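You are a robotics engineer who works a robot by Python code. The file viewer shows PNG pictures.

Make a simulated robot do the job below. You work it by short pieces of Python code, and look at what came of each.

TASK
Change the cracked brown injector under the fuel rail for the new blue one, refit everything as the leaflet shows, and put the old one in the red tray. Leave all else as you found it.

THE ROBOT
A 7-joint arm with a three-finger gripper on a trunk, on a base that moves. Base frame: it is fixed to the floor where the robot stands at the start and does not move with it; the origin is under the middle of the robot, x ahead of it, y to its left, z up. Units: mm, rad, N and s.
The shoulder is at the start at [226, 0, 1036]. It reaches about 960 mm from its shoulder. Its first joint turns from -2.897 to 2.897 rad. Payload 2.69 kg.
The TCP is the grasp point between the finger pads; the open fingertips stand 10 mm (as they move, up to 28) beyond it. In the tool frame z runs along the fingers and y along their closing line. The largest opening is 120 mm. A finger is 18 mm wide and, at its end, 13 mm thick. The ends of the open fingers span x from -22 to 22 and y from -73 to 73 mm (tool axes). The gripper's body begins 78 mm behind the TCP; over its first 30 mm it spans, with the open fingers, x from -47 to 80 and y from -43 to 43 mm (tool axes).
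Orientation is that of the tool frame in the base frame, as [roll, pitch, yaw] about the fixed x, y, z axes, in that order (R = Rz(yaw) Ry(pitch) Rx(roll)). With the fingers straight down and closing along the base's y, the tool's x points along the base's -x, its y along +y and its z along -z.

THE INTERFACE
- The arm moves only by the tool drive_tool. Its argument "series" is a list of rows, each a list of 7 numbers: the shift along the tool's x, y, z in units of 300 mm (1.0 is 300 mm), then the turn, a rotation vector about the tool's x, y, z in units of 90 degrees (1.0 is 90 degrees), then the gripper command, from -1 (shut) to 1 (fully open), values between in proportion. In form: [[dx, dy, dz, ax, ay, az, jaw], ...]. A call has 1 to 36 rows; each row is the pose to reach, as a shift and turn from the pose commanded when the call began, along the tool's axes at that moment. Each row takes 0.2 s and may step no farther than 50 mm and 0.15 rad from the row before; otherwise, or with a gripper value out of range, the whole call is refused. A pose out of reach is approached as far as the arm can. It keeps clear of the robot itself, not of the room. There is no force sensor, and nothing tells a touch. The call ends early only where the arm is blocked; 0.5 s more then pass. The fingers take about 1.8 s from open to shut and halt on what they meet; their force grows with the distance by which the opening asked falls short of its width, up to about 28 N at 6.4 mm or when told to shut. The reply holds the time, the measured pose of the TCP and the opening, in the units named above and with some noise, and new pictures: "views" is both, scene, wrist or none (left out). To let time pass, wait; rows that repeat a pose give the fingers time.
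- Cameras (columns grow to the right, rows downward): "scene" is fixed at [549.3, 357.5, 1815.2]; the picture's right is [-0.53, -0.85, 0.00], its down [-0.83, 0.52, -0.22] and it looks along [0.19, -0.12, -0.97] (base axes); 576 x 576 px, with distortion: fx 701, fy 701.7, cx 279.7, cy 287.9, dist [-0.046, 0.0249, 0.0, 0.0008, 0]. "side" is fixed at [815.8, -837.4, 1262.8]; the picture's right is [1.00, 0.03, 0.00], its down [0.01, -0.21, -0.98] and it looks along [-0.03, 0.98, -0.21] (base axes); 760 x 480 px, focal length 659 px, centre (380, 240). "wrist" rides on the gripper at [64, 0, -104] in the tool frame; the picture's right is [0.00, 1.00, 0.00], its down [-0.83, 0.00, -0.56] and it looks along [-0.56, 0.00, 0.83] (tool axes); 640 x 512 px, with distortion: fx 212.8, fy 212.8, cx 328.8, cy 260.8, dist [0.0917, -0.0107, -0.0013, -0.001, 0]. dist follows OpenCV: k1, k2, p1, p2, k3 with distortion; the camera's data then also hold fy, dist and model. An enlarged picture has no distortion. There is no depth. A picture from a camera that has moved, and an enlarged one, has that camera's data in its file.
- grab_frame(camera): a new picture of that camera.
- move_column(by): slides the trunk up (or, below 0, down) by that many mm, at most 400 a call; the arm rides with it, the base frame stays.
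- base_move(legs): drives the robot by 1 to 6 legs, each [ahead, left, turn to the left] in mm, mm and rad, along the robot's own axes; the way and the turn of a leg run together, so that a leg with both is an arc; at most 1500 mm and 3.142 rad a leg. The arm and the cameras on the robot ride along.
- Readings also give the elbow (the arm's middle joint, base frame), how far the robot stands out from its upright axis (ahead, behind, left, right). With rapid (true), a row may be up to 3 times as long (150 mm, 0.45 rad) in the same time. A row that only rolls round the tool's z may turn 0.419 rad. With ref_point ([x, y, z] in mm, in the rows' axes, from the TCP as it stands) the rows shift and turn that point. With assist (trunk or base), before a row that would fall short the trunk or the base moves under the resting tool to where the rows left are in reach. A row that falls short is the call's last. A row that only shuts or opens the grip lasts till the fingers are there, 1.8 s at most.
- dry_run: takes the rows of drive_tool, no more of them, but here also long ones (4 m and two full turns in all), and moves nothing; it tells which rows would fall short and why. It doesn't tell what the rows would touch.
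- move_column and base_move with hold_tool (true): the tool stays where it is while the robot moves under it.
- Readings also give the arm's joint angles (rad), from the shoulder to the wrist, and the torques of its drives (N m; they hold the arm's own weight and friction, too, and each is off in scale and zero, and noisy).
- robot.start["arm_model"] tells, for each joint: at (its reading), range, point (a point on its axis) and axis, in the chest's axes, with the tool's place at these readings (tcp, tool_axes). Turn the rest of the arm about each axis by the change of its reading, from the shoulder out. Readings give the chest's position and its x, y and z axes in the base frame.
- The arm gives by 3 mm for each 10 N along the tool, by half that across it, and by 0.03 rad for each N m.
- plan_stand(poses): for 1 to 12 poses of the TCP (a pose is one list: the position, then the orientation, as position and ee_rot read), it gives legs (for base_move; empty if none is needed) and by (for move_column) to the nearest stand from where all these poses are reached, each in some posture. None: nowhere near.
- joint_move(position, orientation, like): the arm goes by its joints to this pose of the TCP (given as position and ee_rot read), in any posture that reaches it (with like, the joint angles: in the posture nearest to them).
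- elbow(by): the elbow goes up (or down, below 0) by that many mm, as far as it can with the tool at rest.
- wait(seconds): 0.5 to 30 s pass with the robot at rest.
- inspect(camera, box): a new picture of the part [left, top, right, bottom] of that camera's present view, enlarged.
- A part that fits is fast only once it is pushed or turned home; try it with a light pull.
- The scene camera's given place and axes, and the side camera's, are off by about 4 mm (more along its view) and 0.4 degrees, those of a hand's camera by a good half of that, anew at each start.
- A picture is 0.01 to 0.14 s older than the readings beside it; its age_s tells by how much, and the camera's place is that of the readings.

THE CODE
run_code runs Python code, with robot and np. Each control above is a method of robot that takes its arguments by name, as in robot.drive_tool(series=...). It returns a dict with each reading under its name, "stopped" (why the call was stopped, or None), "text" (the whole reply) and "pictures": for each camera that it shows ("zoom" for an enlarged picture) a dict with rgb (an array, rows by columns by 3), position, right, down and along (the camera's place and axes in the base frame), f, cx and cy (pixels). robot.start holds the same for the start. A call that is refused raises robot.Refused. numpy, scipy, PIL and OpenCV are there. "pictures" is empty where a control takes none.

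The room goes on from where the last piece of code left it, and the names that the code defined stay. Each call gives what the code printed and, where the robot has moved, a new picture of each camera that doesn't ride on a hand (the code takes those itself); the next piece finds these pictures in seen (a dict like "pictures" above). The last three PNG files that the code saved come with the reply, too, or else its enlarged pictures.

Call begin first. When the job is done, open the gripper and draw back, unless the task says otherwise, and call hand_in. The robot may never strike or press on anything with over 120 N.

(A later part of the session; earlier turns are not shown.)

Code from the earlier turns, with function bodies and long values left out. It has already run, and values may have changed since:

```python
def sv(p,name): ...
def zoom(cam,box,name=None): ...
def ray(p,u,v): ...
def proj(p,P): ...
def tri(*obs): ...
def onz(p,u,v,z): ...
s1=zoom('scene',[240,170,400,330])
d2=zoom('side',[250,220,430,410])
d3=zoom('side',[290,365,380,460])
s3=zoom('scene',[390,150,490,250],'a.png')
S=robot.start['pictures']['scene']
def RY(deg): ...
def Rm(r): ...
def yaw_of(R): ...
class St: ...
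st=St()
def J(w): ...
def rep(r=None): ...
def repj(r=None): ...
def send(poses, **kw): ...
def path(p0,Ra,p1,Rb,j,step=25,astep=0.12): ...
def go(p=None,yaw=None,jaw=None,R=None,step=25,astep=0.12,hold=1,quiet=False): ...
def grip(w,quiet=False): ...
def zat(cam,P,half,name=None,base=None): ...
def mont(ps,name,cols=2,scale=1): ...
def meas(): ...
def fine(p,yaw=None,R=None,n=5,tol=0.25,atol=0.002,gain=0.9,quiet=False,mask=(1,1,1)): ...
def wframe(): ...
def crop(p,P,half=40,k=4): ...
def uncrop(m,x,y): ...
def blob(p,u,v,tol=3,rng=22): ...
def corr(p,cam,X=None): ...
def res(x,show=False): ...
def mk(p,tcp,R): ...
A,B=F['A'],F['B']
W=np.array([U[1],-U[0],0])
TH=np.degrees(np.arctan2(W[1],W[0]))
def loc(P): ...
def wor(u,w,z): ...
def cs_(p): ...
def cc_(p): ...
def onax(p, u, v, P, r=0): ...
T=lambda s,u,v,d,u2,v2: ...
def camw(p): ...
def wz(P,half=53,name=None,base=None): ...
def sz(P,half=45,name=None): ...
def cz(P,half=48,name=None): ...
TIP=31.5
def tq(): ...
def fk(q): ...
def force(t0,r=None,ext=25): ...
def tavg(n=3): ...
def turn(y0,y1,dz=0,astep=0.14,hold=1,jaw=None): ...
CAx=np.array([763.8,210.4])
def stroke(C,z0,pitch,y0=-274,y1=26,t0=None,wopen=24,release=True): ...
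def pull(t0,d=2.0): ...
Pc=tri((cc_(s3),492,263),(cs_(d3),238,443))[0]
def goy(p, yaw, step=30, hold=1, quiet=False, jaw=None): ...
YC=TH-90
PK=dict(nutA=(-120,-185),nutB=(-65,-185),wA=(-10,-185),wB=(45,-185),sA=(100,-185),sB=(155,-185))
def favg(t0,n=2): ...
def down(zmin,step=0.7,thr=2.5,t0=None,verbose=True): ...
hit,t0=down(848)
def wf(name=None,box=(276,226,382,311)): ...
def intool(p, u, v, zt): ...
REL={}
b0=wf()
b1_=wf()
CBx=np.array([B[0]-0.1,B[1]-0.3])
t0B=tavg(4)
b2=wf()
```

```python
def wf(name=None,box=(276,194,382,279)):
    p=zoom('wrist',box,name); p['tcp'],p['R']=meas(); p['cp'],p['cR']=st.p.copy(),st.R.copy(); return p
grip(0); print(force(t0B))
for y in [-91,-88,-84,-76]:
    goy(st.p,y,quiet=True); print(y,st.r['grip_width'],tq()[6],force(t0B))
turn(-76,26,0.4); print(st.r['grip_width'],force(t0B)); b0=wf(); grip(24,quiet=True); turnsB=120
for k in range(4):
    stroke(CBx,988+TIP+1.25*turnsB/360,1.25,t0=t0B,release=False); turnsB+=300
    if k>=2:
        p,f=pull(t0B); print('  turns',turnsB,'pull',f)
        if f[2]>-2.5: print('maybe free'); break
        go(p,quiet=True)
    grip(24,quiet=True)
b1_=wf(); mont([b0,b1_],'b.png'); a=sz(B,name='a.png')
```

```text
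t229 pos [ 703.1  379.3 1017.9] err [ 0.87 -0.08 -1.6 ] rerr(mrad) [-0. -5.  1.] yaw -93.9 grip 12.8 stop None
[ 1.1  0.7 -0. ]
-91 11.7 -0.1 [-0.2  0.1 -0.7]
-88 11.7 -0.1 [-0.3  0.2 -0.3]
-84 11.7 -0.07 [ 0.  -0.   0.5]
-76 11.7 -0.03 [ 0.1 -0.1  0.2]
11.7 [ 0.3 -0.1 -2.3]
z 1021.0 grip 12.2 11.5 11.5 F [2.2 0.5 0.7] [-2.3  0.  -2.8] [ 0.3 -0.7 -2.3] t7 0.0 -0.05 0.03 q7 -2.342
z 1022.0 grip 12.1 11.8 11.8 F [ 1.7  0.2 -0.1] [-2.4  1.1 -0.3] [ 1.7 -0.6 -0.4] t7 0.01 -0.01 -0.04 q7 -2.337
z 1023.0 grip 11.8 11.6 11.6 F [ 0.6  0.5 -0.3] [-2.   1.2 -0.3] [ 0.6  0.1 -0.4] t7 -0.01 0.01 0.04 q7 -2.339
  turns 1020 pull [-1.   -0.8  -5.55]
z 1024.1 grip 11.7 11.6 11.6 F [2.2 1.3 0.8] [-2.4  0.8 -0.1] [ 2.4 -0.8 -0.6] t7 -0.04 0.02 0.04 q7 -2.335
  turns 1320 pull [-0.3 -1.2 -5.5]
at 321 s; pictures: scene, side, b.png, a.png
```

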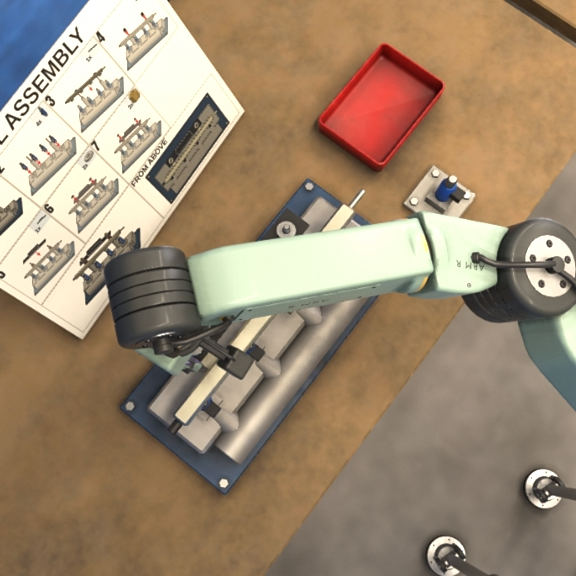

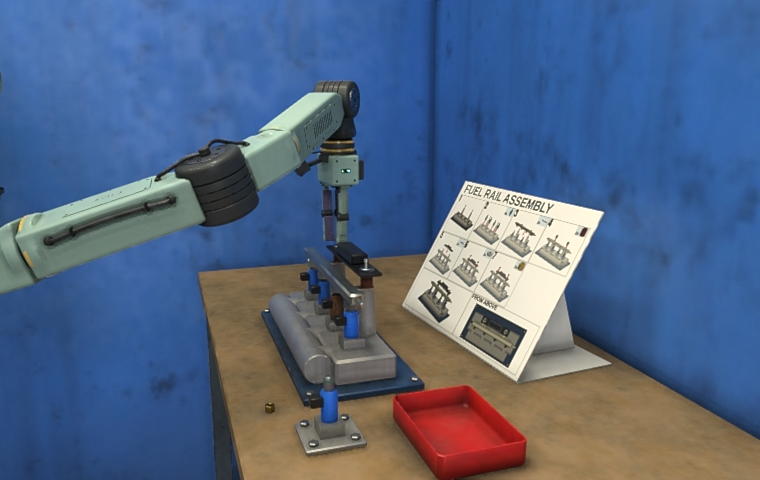

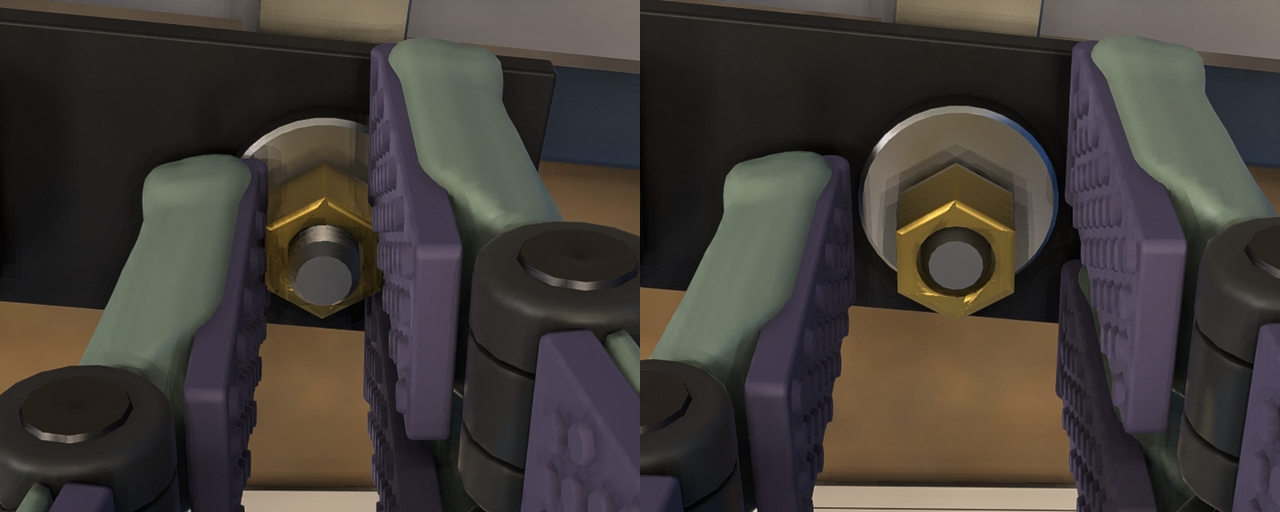

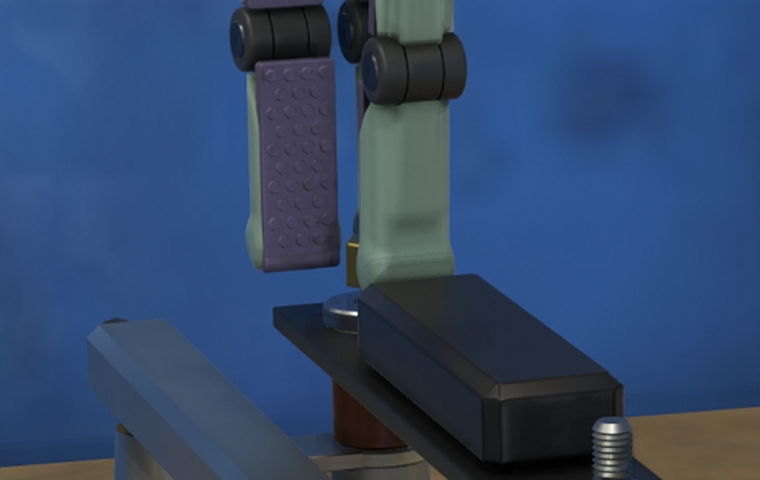

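```python
turn(26,-274); go([*CBx,988+TIP+1.25*turnsB/360],quiet=True); grip(0,quiet=True)
for y in [-214,-154,-94,-34,26]:
    turn(st.yaw,y,1.25/6); turnsB+=60
    tb=tavg(2); p,f=pull(tb); print(turnsB,f,st.r['grip_width'])
    if f[2]>-2.0: print('free'); break
    go(p,quiet=True)
for dz in [2,3,4,6,10]:
    go(st.p+[0,0,dz],quiet=True,step=3); print(st.p[2],force(tb),st.r['grip_width'])
    if force(tb)[2]<-5: break
a=sz(B,name='a.png'); nutB_ref=wf('b.png')
```

```text
1380 [-0.3   0.35 -3.55] 12.0
1440 [ 0.9  -1.25 -0.1 ] 12.0
free
1028.4999999999998 [ 1.1 -1.6 -0.8] 12.0
1031.4999999999998 [ 1.1 -1.3  0.4] 12.0
1035.4999999999998 [ 1.2 -1.4 -0.5] 12.0
1041.4999999999998 [ 1.2 -1.6 -0.4] 12.0
1051.4999999999998 [ 1.1 -1.5 -0.6] 12.0
at 345 s; pictures: scene, side, a.png, b.png
```

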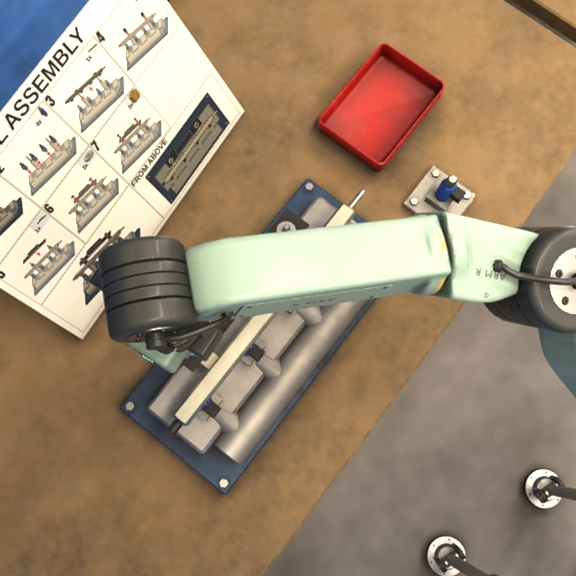

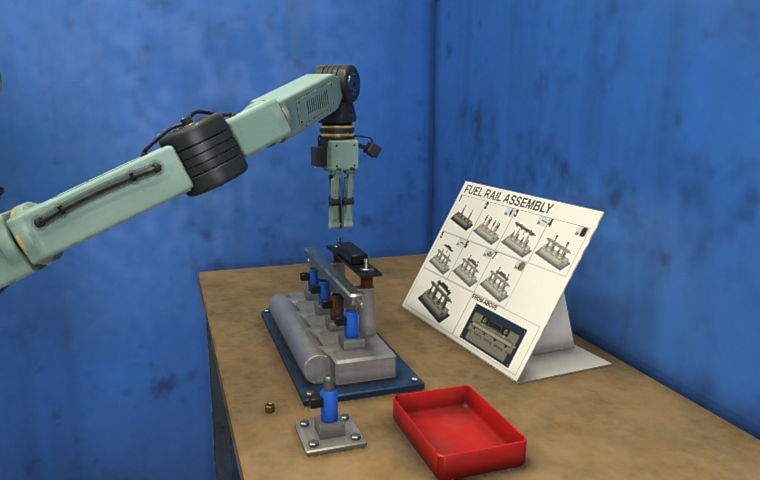

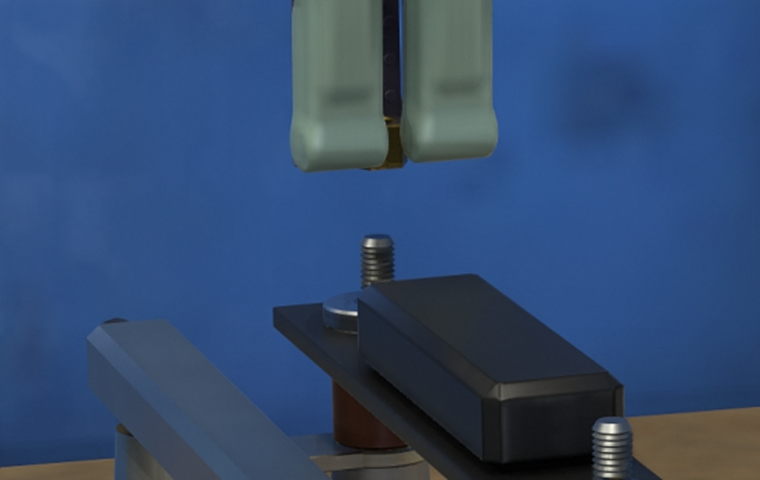

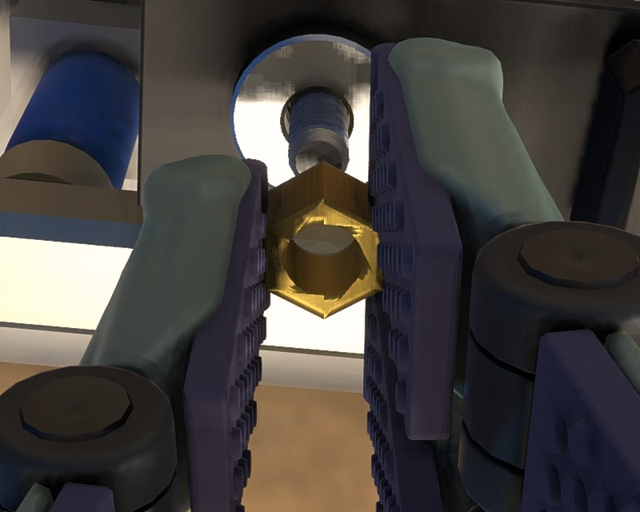

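```python
ZT=1065
def park(name,zc,wopen,yaw=None,margin=4,zt=None,lift=30):
    yaw=YC if yaw is None else yaw; zt=zt or ZT
    goy([st.p[0],st.p[1],zt],st.yaw,quiet=True)
    goy(wor(*PK[name],zt),yaw,quiet=True)
    goy(wor(*PK[name],zc+25),yaw,quiet=True); goy(wor(*PK[name],zc+margin),yaw,step=7,quiet=True); print('grip',st.r['grip_width'])
    hit,t0=down(zc-4)
    if not hit: print('no contact'); return False
    go(st.p+[0,0,1.1],quiet=True); REL[name]=(st.p.copy(),st.yaw); b0=wf()
    grip(wopen); b1=wf(); REL[name+'_pics']=(b0,b1)
    go(st.p+[0,0,lift],step=8,quiet=True); a=sz(REL[name][0]-[0,0,TIP],name='a.png'); mont([b0,b1],'b.png')
    return True
if park('nutB',851.4,24):
    grip(36,quiet=True)
    goy([st.p[0],st.p[1],ZT],YC,quiet=True); goy([*CAx,ZT],YC,quiet=True); goy([*CAx,1025],YC,step=15); goy([*CAx,981.5+TIP+3],YC,step=5)
    hit,t0=down(981.5+TIP-3,step=0.5)
    mont([sz(A-[0,0,10]),wf()],'c.png')
```

```text
grip 12.0
[(854.7, -0.4, -0.3, 0.9), (854.0, 0.2, -0.0, -0.5), (853.3, 0.1, -0.2, 0.7), (852.6, -0.3, -0.5, 1.0), (851.9, 0.1, -0.1, -0.2), (851.2, -0.3, -0.2, 0.8), (850.5, 0.0, -0.3, 2.0), (849.8, 0.1, -0.3, 2.5), (849.1, 0.0, -0.4, 5.1)]
t362 pos [612.   87.9 848.1] err [-0.39  1.63 -2.1 ] rerr(mrad) [-3. -0. -2.] yaw -70.1 grip 24.2 stop None
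t369 pos [ 763.3  210.8 1023.7] err [-0.5  0.4 -1.3] rerr(mrad) [-4. -1. -1.] yaw -70.0 grip 36.1 stop None
t370 pos [ 763.7  211.4 1015.1] err [-0.1  1.  -0.9] rerr(mrad) [-5.  1. -1.] yaw -70.0 grip 36.1 stop None
[(1015.5, -0.1, -0.0, 0.5), (1015.0, -0.0, 0.0, 0.4), (1014.5, -0.4, 0.1, 0.5), (1014.0, 0.2, -0.1, 0.3), (1013.5, -0.3, 0.0, 0.7), (1013.0, 0.1, 0.1, 0.2), (1012.5, 0.1, 0.4, 0.0), (1012.0, 0.1, 0.3, 0.9), (1011.5, 0.2, 0.1, 0.4), (1011.0, 0.5, 0.2, 1.5), (1010.5, 0.5, 0.2, 1.6), (1010.0, 0.4, 0.0, 1.7)]
at 380 s; pictures: scene, side, a.png, b.png, c.png
```

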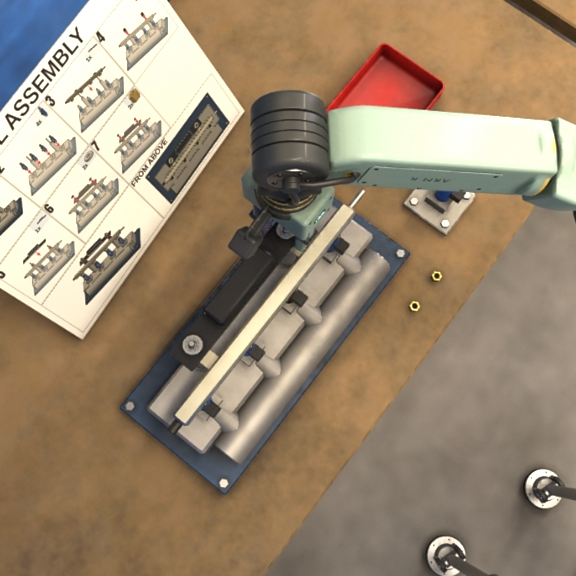

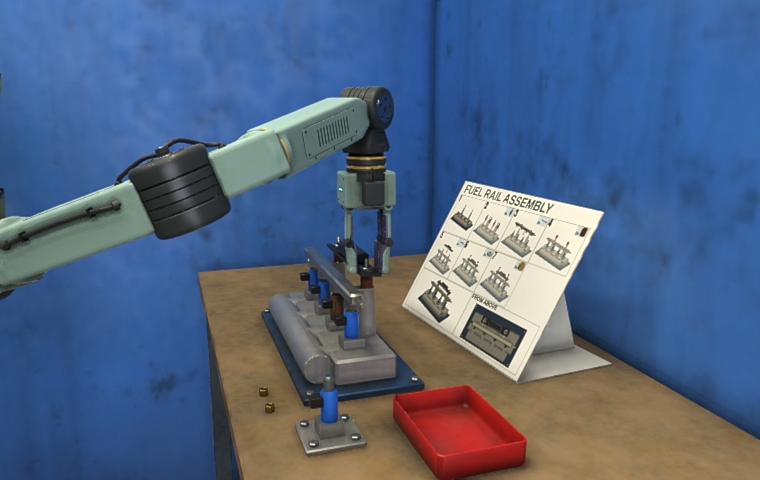

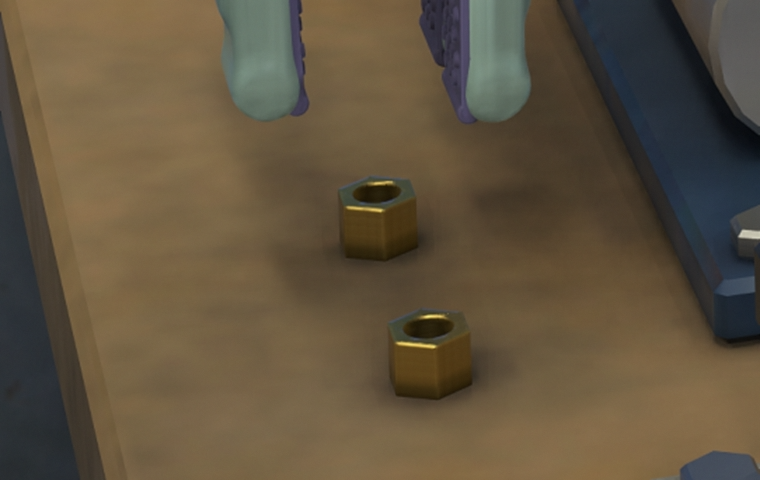

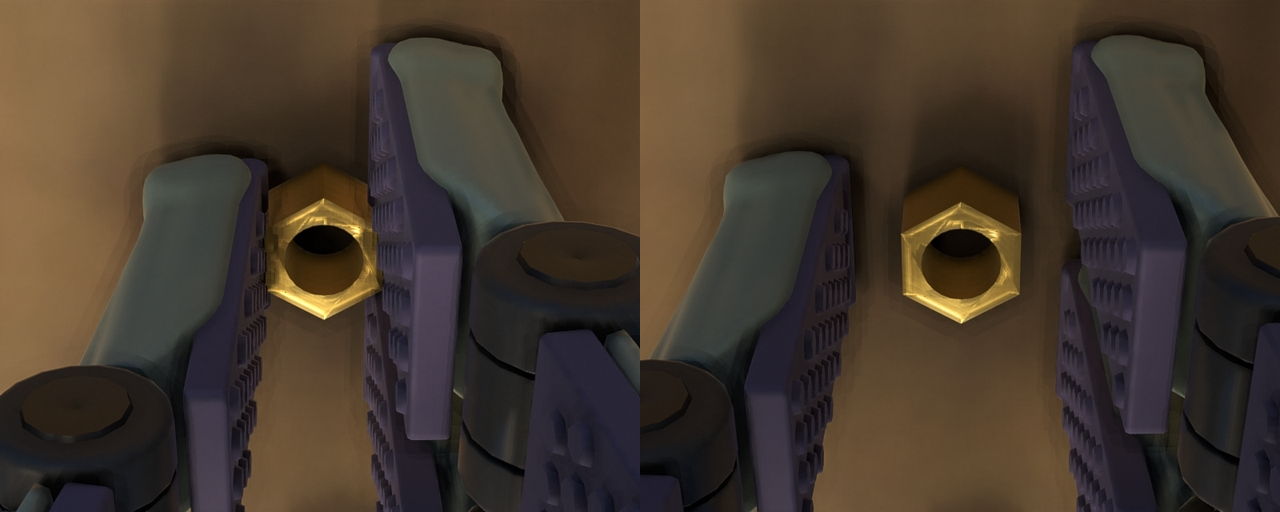

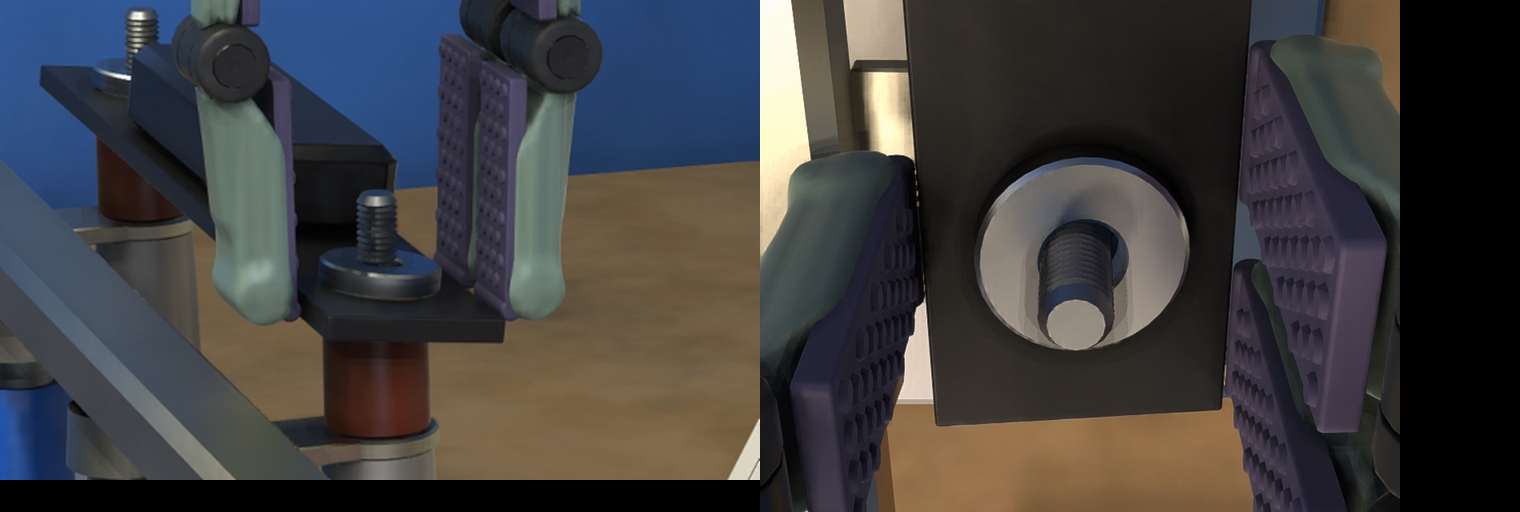

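```python
go(st.p+[0,0,7],step=3); grip(30); a0=sz(A-[0,0,10]); b0=wf()
hit,t0=down(1012.2,step=0.6,thr=1.5)
a1=sz(A-[0,0,10]); b1=wf()
mont([a0,a1],'a.png'); mont([b0,b1],'b.png')
```

```text
t380 pos [ 764.7  210.7 1015.8] err [ 0.9  0.3 -1.2] rerr(mrad) [-4. -1. -1.] yaw -70.0 grip 36.1 stop None
t382 pos [ 764.7  210.8 1015.8] err [ 0.9  0.4 -1.2] rerr(mrad) [-5.  1. -1.] yaw -70.0 grip 30.1 stop None
[(1016.4, -0.4, 0.0, 0.6), (1015.8, -0.1, 0.1, 0.2), (1015.2, -0.3, 0.1, 0.5), (1014.6, -0.2, 0.0, -0.2), (1014.0, -0.2, 0.0, 0.3), (1013.4, -0.0, 0.4, 1.1), (1012.8, 0.0, 0.5, 1.0), (1012.2, 0.4, 0.2, 2.4)]
at 390 s; pictures: scene, side, a.png, b.png
```

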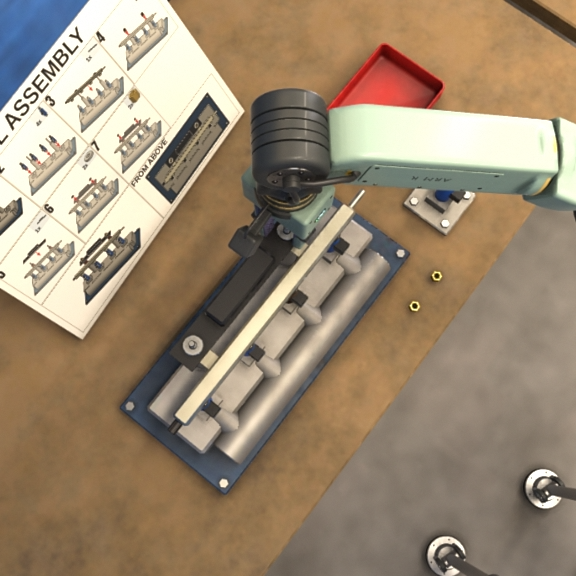

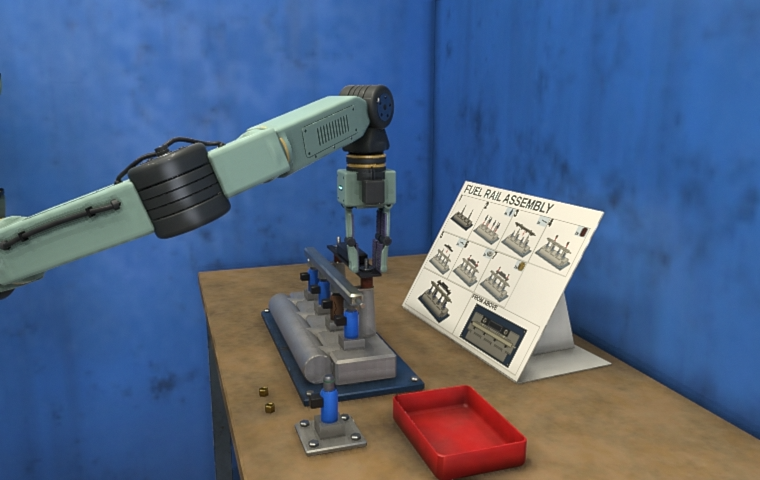

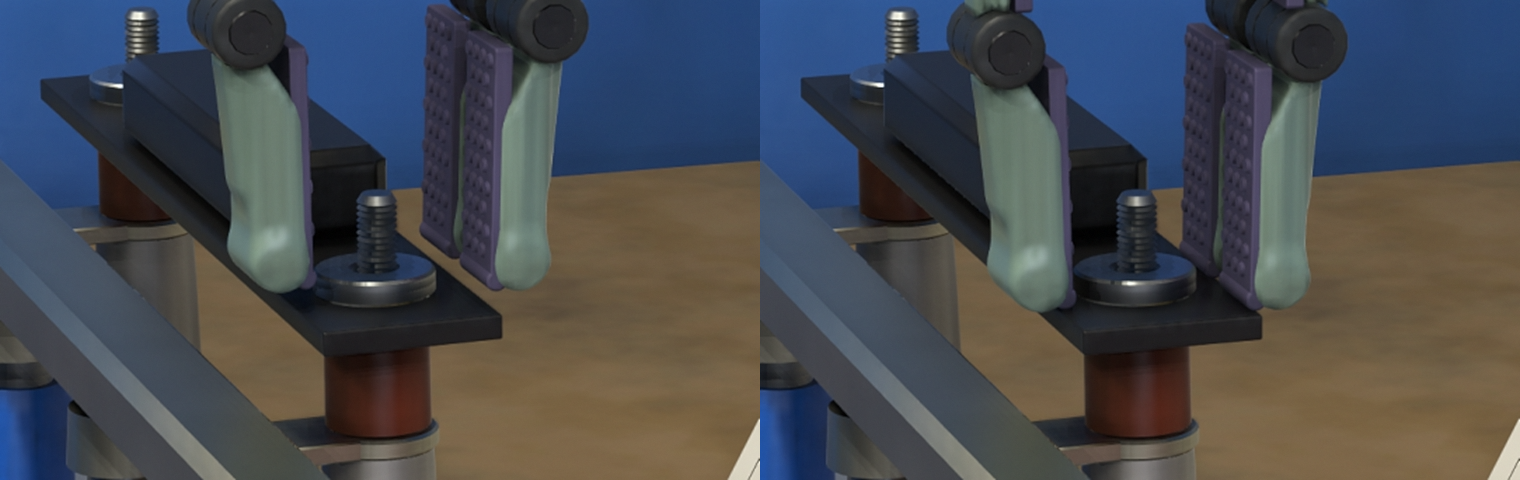

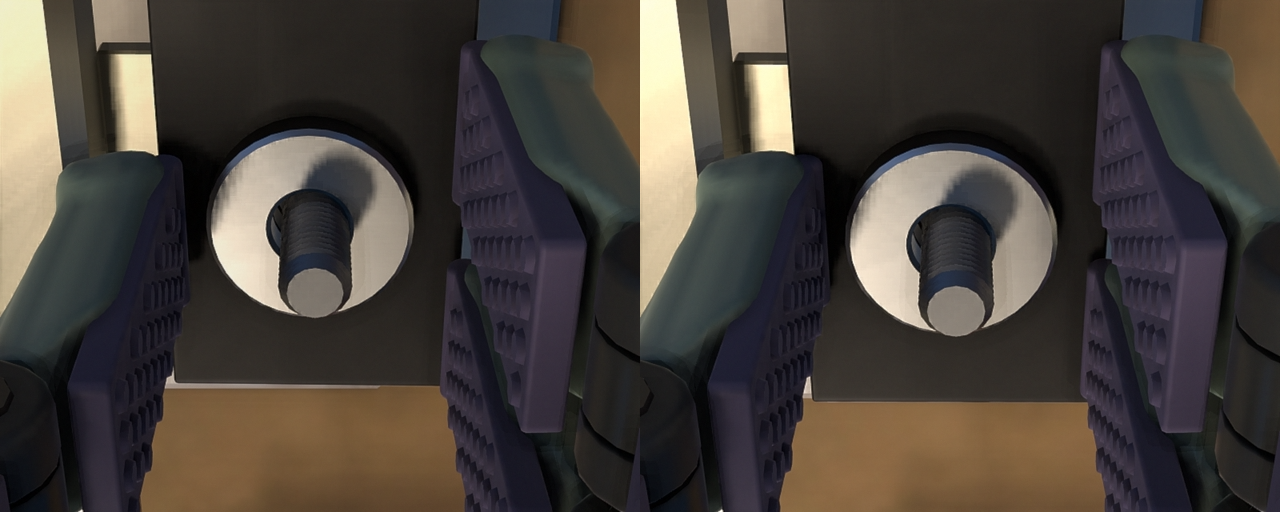

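```python
go([st.p[0],st.p[1],1013.1],quiet=True); grip(0); send([(st.p,st.R,-1)]*3); print(force(t0),st.r['grip_width']); b0=wf()
def liftoff(t0,steps,fmax=4):
    for dz in steps:
        go(st.p+[0,0,dz],quiet=True,step=3); f=force(t0); print('%.1f'%st.p[2],f,st.r['grip_width'])
        if f[2]<-fmax: print('resists'); return False
    return True
liftoff(t0,[2,4,6,8,8])
a=sz(A+[0,0,0],name='a.png'); b1=wf(); mont([b0,b1],'b.png'); wA_ref=b1
```

```text
t392 pos [ 763.5  211.5 1012.8] err [-0.3  1.1 -0.3] rerr(mrad) [-2. -0. -1.] yaw -70.0 grip 22.8 stop None
[-0.   0.1 -0. ] 22.8
1015.1 [ 0.1  0.2 -0.8] 22.8
1019.1 [-0.5 -0.1 -0.5] 22.8
1025.1 [ 0.2 -0.1 -0.3] 22.8
1033.1 [-0.  0. -0.] 22.8
1041.1 [ 0.3 -0.1 -0.8] 22.8
at 397 s; pictures: scene, side, a.png, b.png
```

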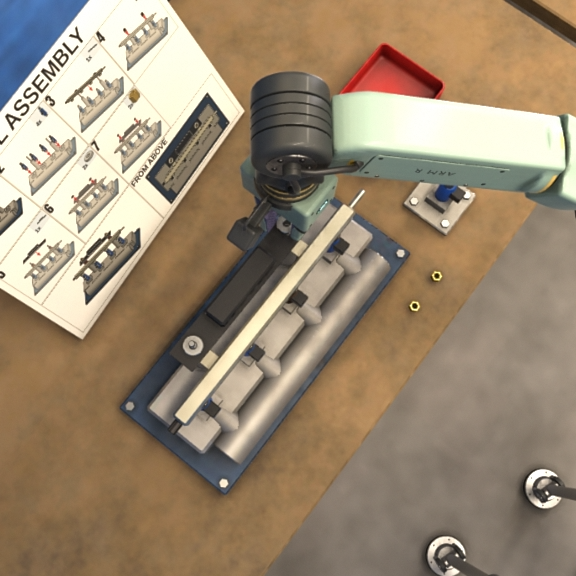

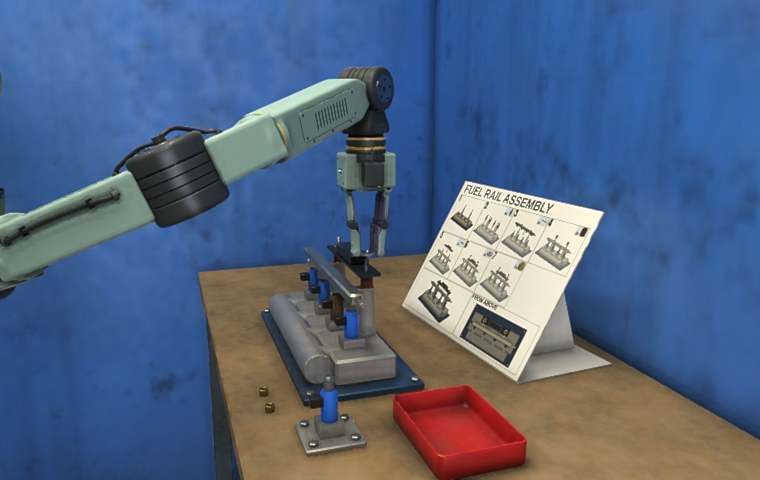

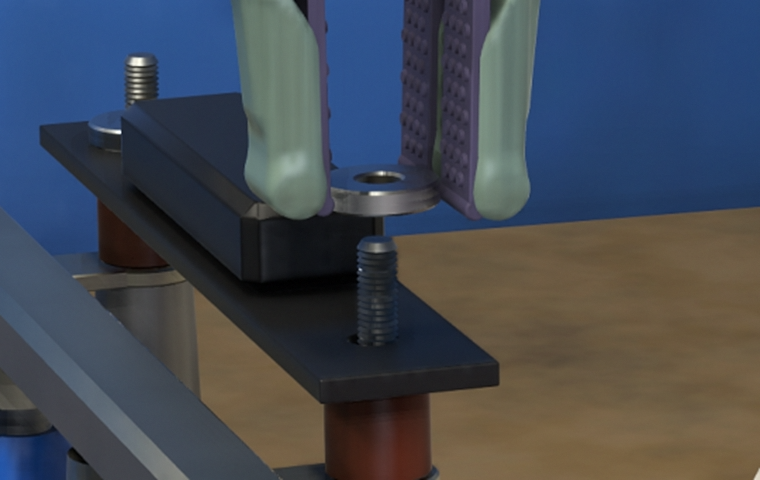

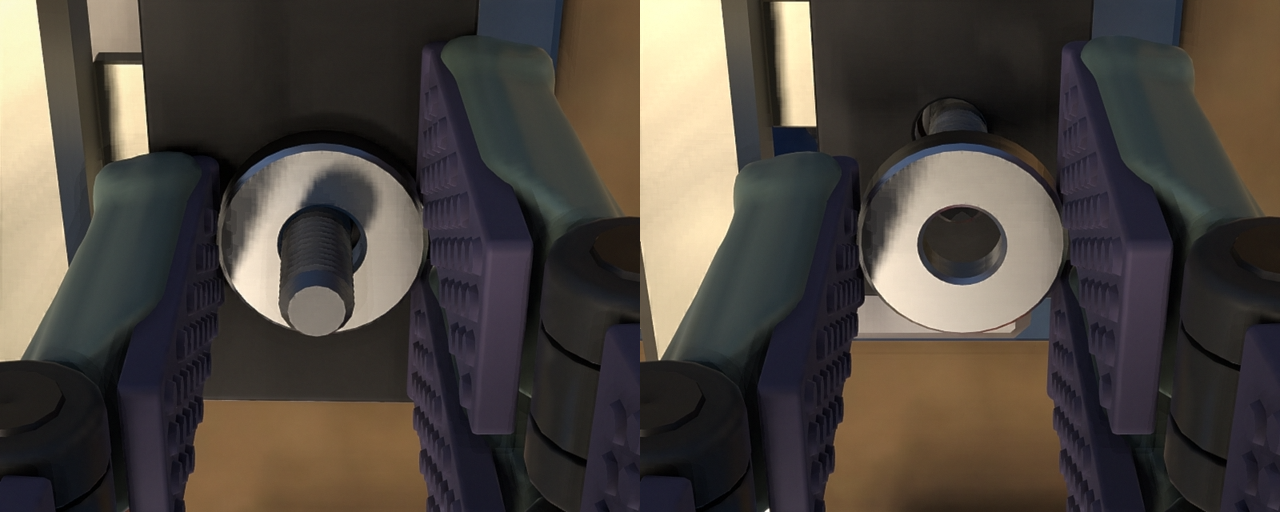

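```python
if park('wA',850,32):
    grip(30,quiet=True)
    goy([st.p[0],st.p[1],ZT],YC,quiet=True); goy([*CBx,ZT],YC,quiet=True); goy([*CBx,1025],YC,step=15); goy([*CBx,1016],YC,step=5)
    hit,t0=down(1011.5,step=0.6,thr=1.6)
    mont([sz(B-[0,0,10]),wf()],'c.png')
```

```text
grip 22.8
[(853.3, -0.0, -0.2, 0.5), (852.6, 0.0, -0.1, 0.2), (851.9, -0.1, -0.5, 1.0), (851.2, 0.0, 0.0, -0.6), (850.5, -0.3, -0.4, 0.9), (849.8, -0.1, 0.0, -0.7), (849.1, -0.1, -0.1, 1.3), (848.4, 0.0, -0.2, 2.2), (847.7, 0.0, -0.2, 4.2)]
t412 pos [594.  138.7 848.8] err [0.45 0.76 0.  ] rerr(mrad) [-2. -0. -1.] yaw -70.0 grip 32.0 stop None
t419 pos [ 701.6  379.3 1024.6] err [-0.63 -0.08 -0.4 ] rerr(mrad) [-3. -3. -1.] yaw -70.0 grip 29.7 stop None
t420 pos [ 703.1  379.  1013. ] err [ 0.87 -0.38 -3.  ] rerr(mrad) [-4. -1. -1.] yaw -70.0 grip 29.7 stop None
[(1015.4, -0.2, -0.0, 0.7), (1014.8, 0.1, -0.0, -0.2), (1014.2, -0.0, -0.0, 0.3), (1013.6, 0.0, 0.1, -0.1), (1013.0, 0.0, 0.5, 1.3), (1012.4, 0.4, 0.4, 2.4)]
at 426 s; pictures: scene, side, a.png, b.png, c.png
```

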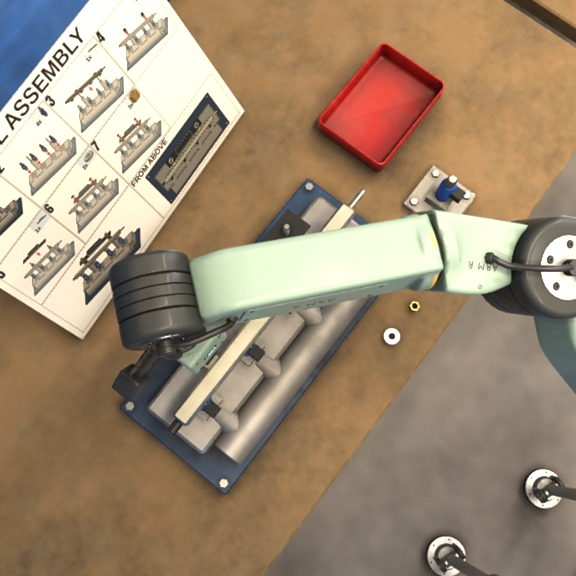

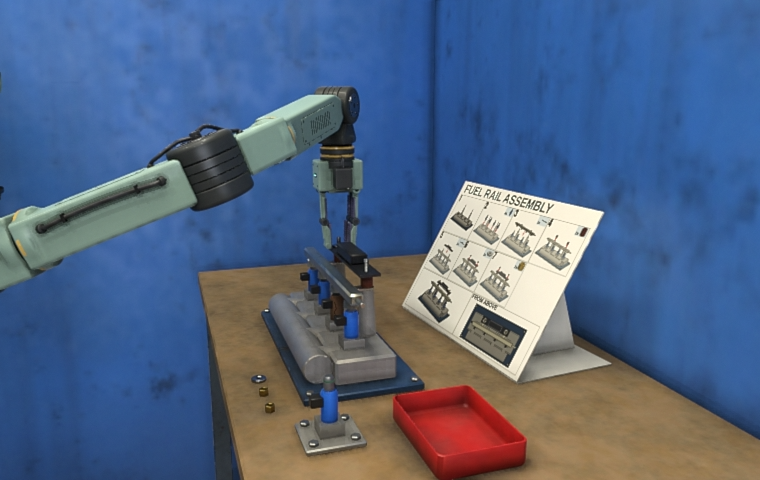

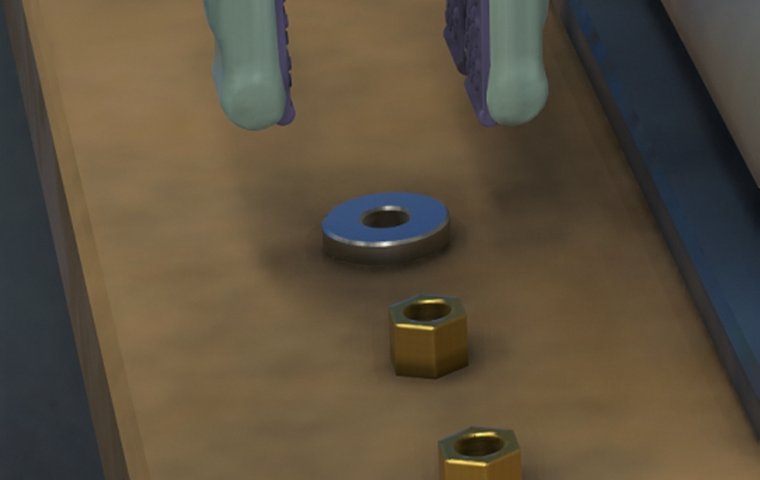

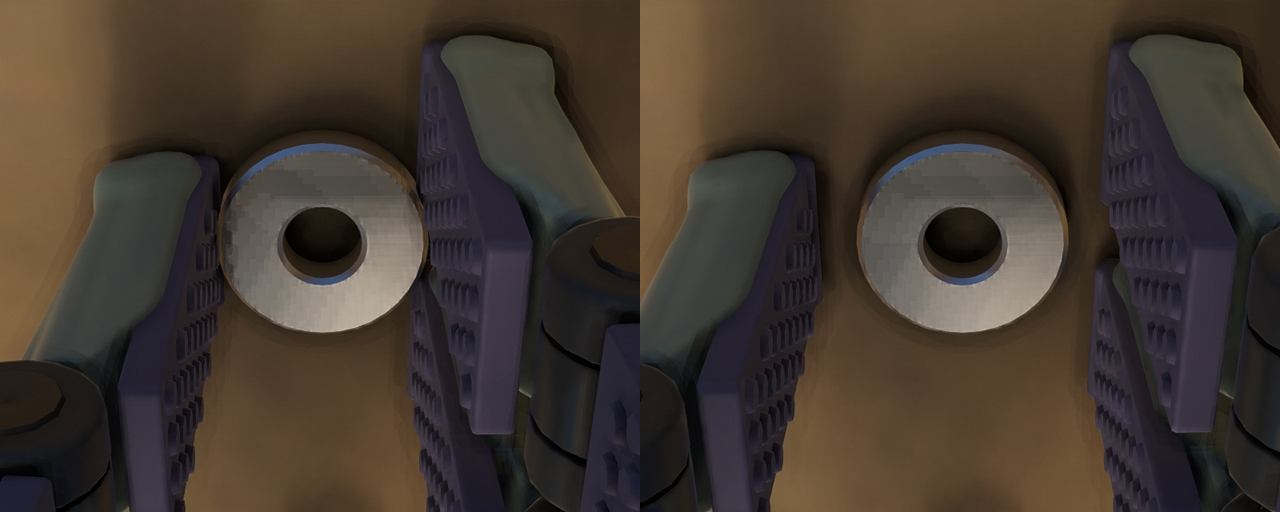

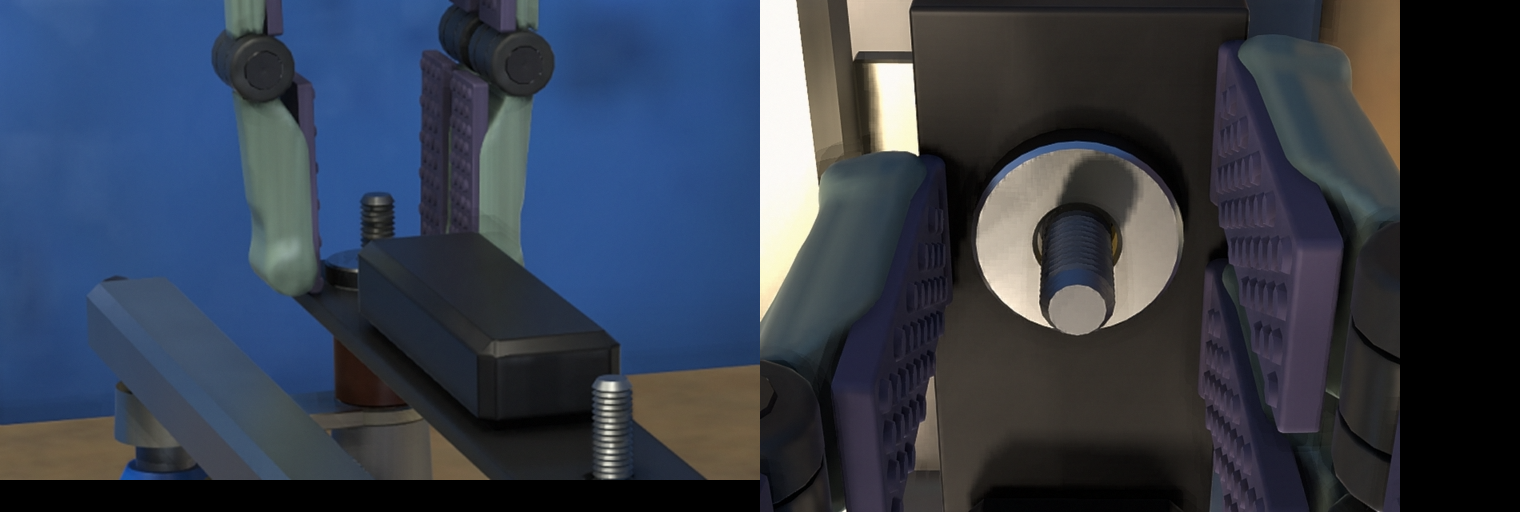

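```python
go([st.p[0]-0.4*W[0],st.p[1]-0.4*W[1],1013.2],quiet=True); grip(0); send([(st.p,st.R,-1)]*3); print(force(t0),st.r['grip_width']); b0=wf()
ok=liftoff(t0,[2,4,6,8,8]); wB_ref=wf()
if ok and st.r['grip_width']>20 and park('wB',849.4,32):
    grip(50,quiet=True)
    M=(np.array([*CAx,0])+np.array([*CBx,0]))/2
    goy([st.p[0],st.p[1],ZT],YC,quiet=True); goy([M[0],M[1],ZT],YC,quiet=True); goy([M[0],M[1],1040],YC,step=15)
    mont([sz(M+[0,0,1000],half=60),wf(box=(220,120,440,296))],'c.png')
```

```text
t428 pos [ 703.   379.9 1012. ] err [ 1.14  0.66 -1.2 ] rerr(mrad) [-1. -2. -1.] yaw -70.0 grip 22.8 stop None
[-0.   0.1 -0. ] 22.8
1015.2 [ 0.2  0.1 -0.6] 22.8
1019.2 [ 0.4  0.2 -0.9] 22.8
1025.2 [ 0.5  0.4 -0.4] 22.8
1033.2 [ 0.1  0.3 -0.1] 22.8
1041.2 [ 0.1  0.1 -0.7] 22.8
grip 22.8
[(852.7, 0.1, -0.1, 0.0), (852.0, -0.1, 0.0, 0.9), (851.3, -0.1, -0.4, 0.5), (850.6, -0.0, 0.1, -0.3), (849.9, 0.1, -0.1, 1.4), (849.2, 0.4, -0.2, 2.6)]
t445 pos [575.5 188.7 848.5] err [ 0.79 -0.92 -1.8 ] rerr(mrad) [-1.  0.  2.] yaw -69.9 grip 31.9 stop None
t452 pos [ 734.   294.5 1037.7] err [ 0.98 -0.39 -2.3 ] rerr(mrad) [-1.  0. -0.] yaw -70.0 grip 50.0 stop None
at 452 s; pictures: scene, side, a.png, b.png, c.png
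```

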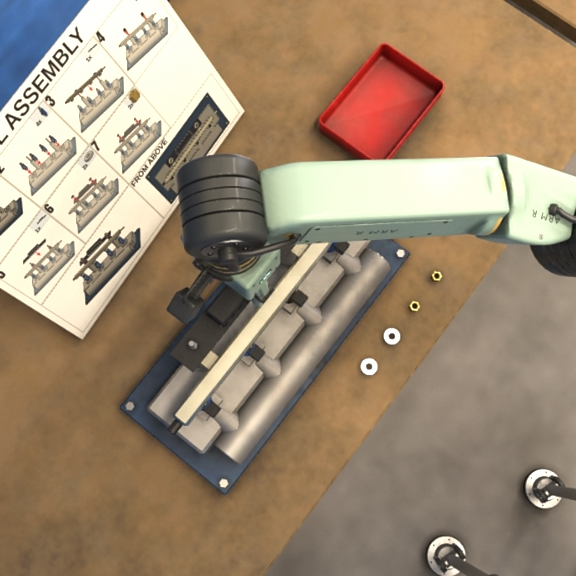

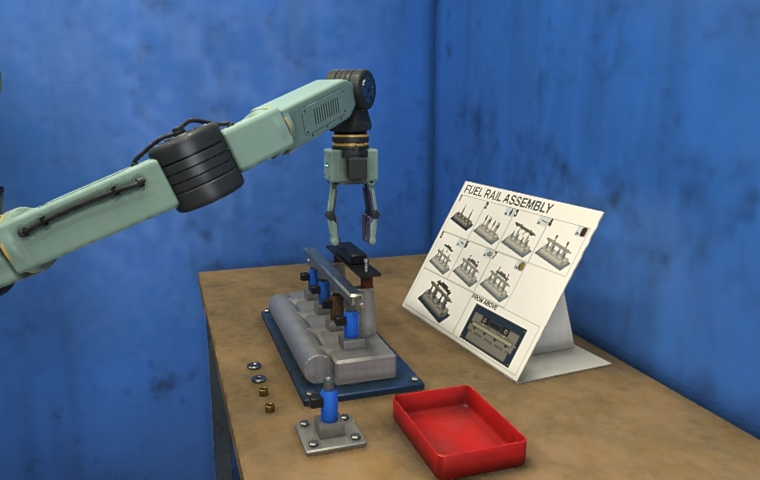

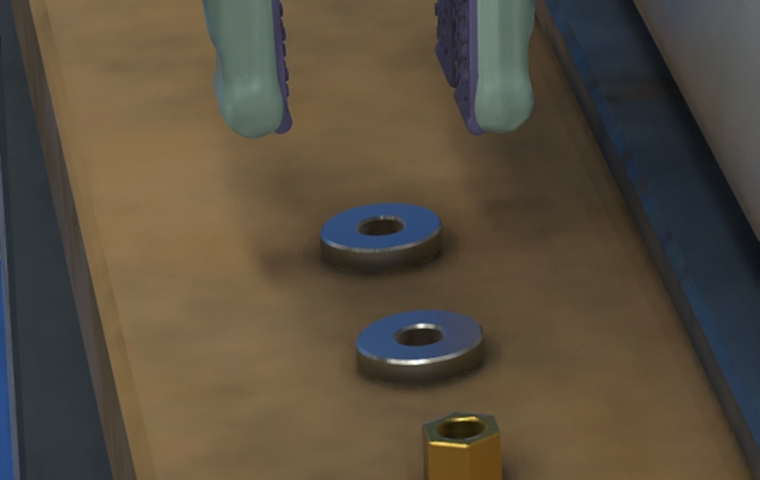

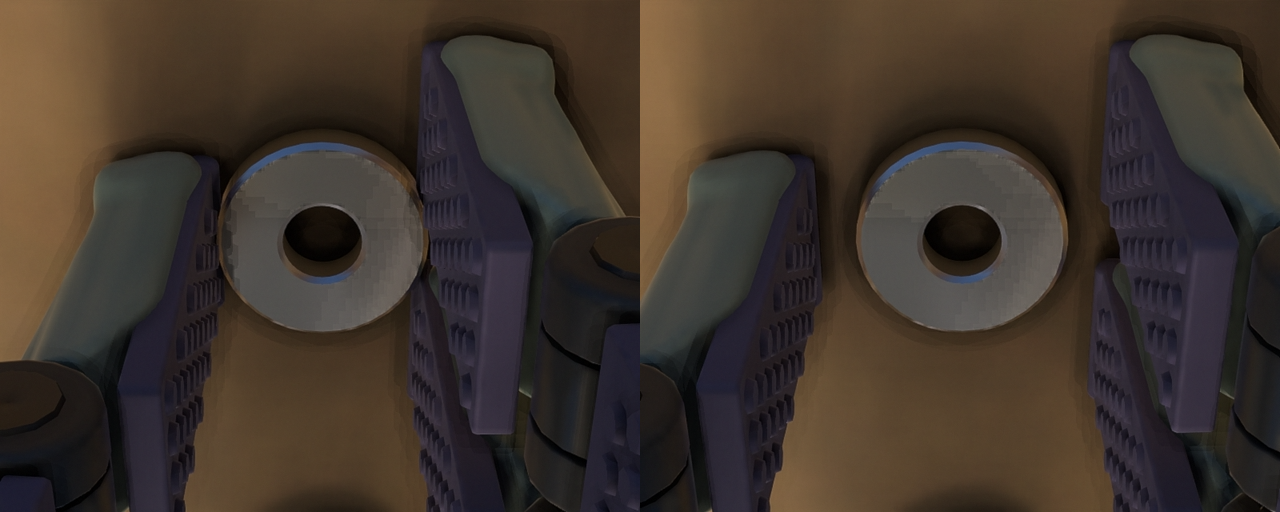

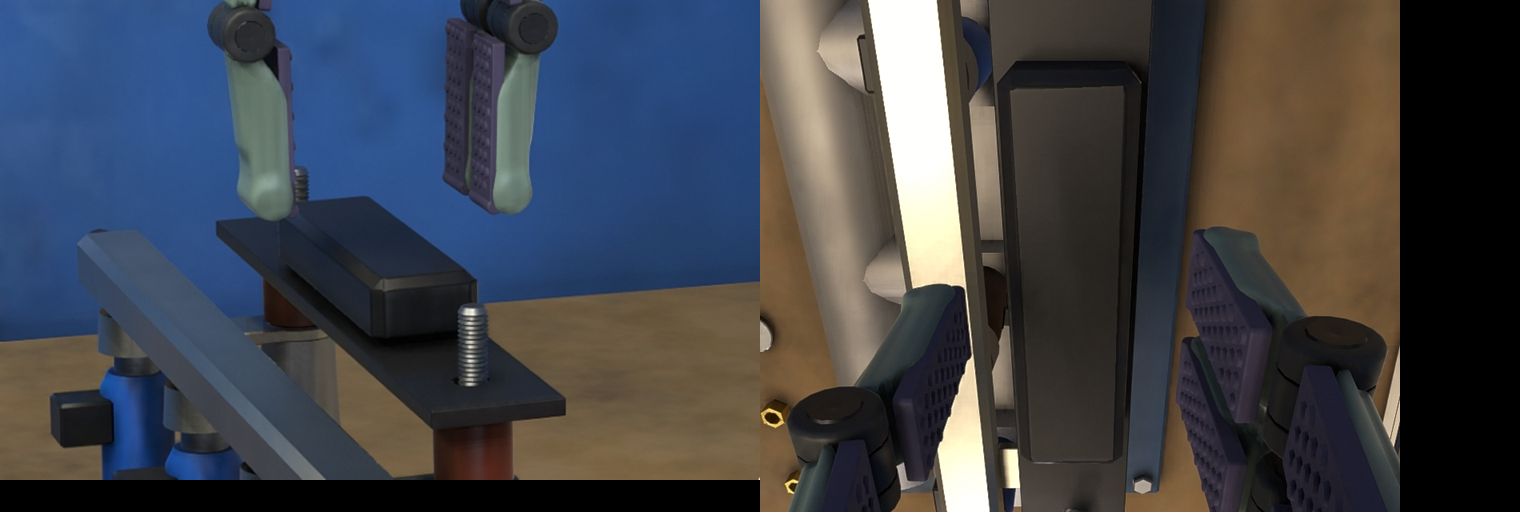

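```python
grip(44,quiet=True); goy([M[0],M[1],1015],YC,step=8); t0=tavg(3)
grip(0); send([(st.p,st.R,-1)]*3); print(force(t0),st.r['grip_width'])
def ends(name=None,z=981.5,w=0):
    b=wframe(); pa=wz(wor(0,w,z),half=45,base=b); pb=wz(wor(180,w,z),half=53,base=b)
    if name: mont([pa,pb],name)
    return pa,pb
BR0=ends('a.png'); BRp=st.p.copy()
ok=liftoff(t0,[2,3,5,6,8,8],fmax=7)
BR1=ends('b.png',z=981.5+st.p[2]-BRp[2]); sz(M+[0,0,1000],half=60,name='c.png')
```

```text
t454 pos [ 734.7  294.5 1013.9] err [ 1.68 -0.39 -1.1 ] rerr(mrad) [-1.  0. -0.] yaw -70.0 grip 44.1 stop None
t457 pos [ 734.7  294.4 1014.1] err [ 1.68 -0.49 -0.9 ] rerr(mrad) [-1.  0. -0.] yaw -70.0 grip 30.0 stop None
[ 0.2 -0.1  0.1] 30.0
1017.0 [ 0.2 -0.1 -1.4] 30.0
1020.0 [ 0.2  0.1 -1.1] 30.0
1025.0 [ 0.2  0.1 -1.1] 30.0
1031.0 [ 0.3  0.1 -0.6] 30.0
1039.0 [ 0.3  0.  -1.1] 30.0
1047.0 [ 0.2 -0.2 -0.5] 30.0
at 462 s; pictures: scene, side, a.png, b.png, c.png
```

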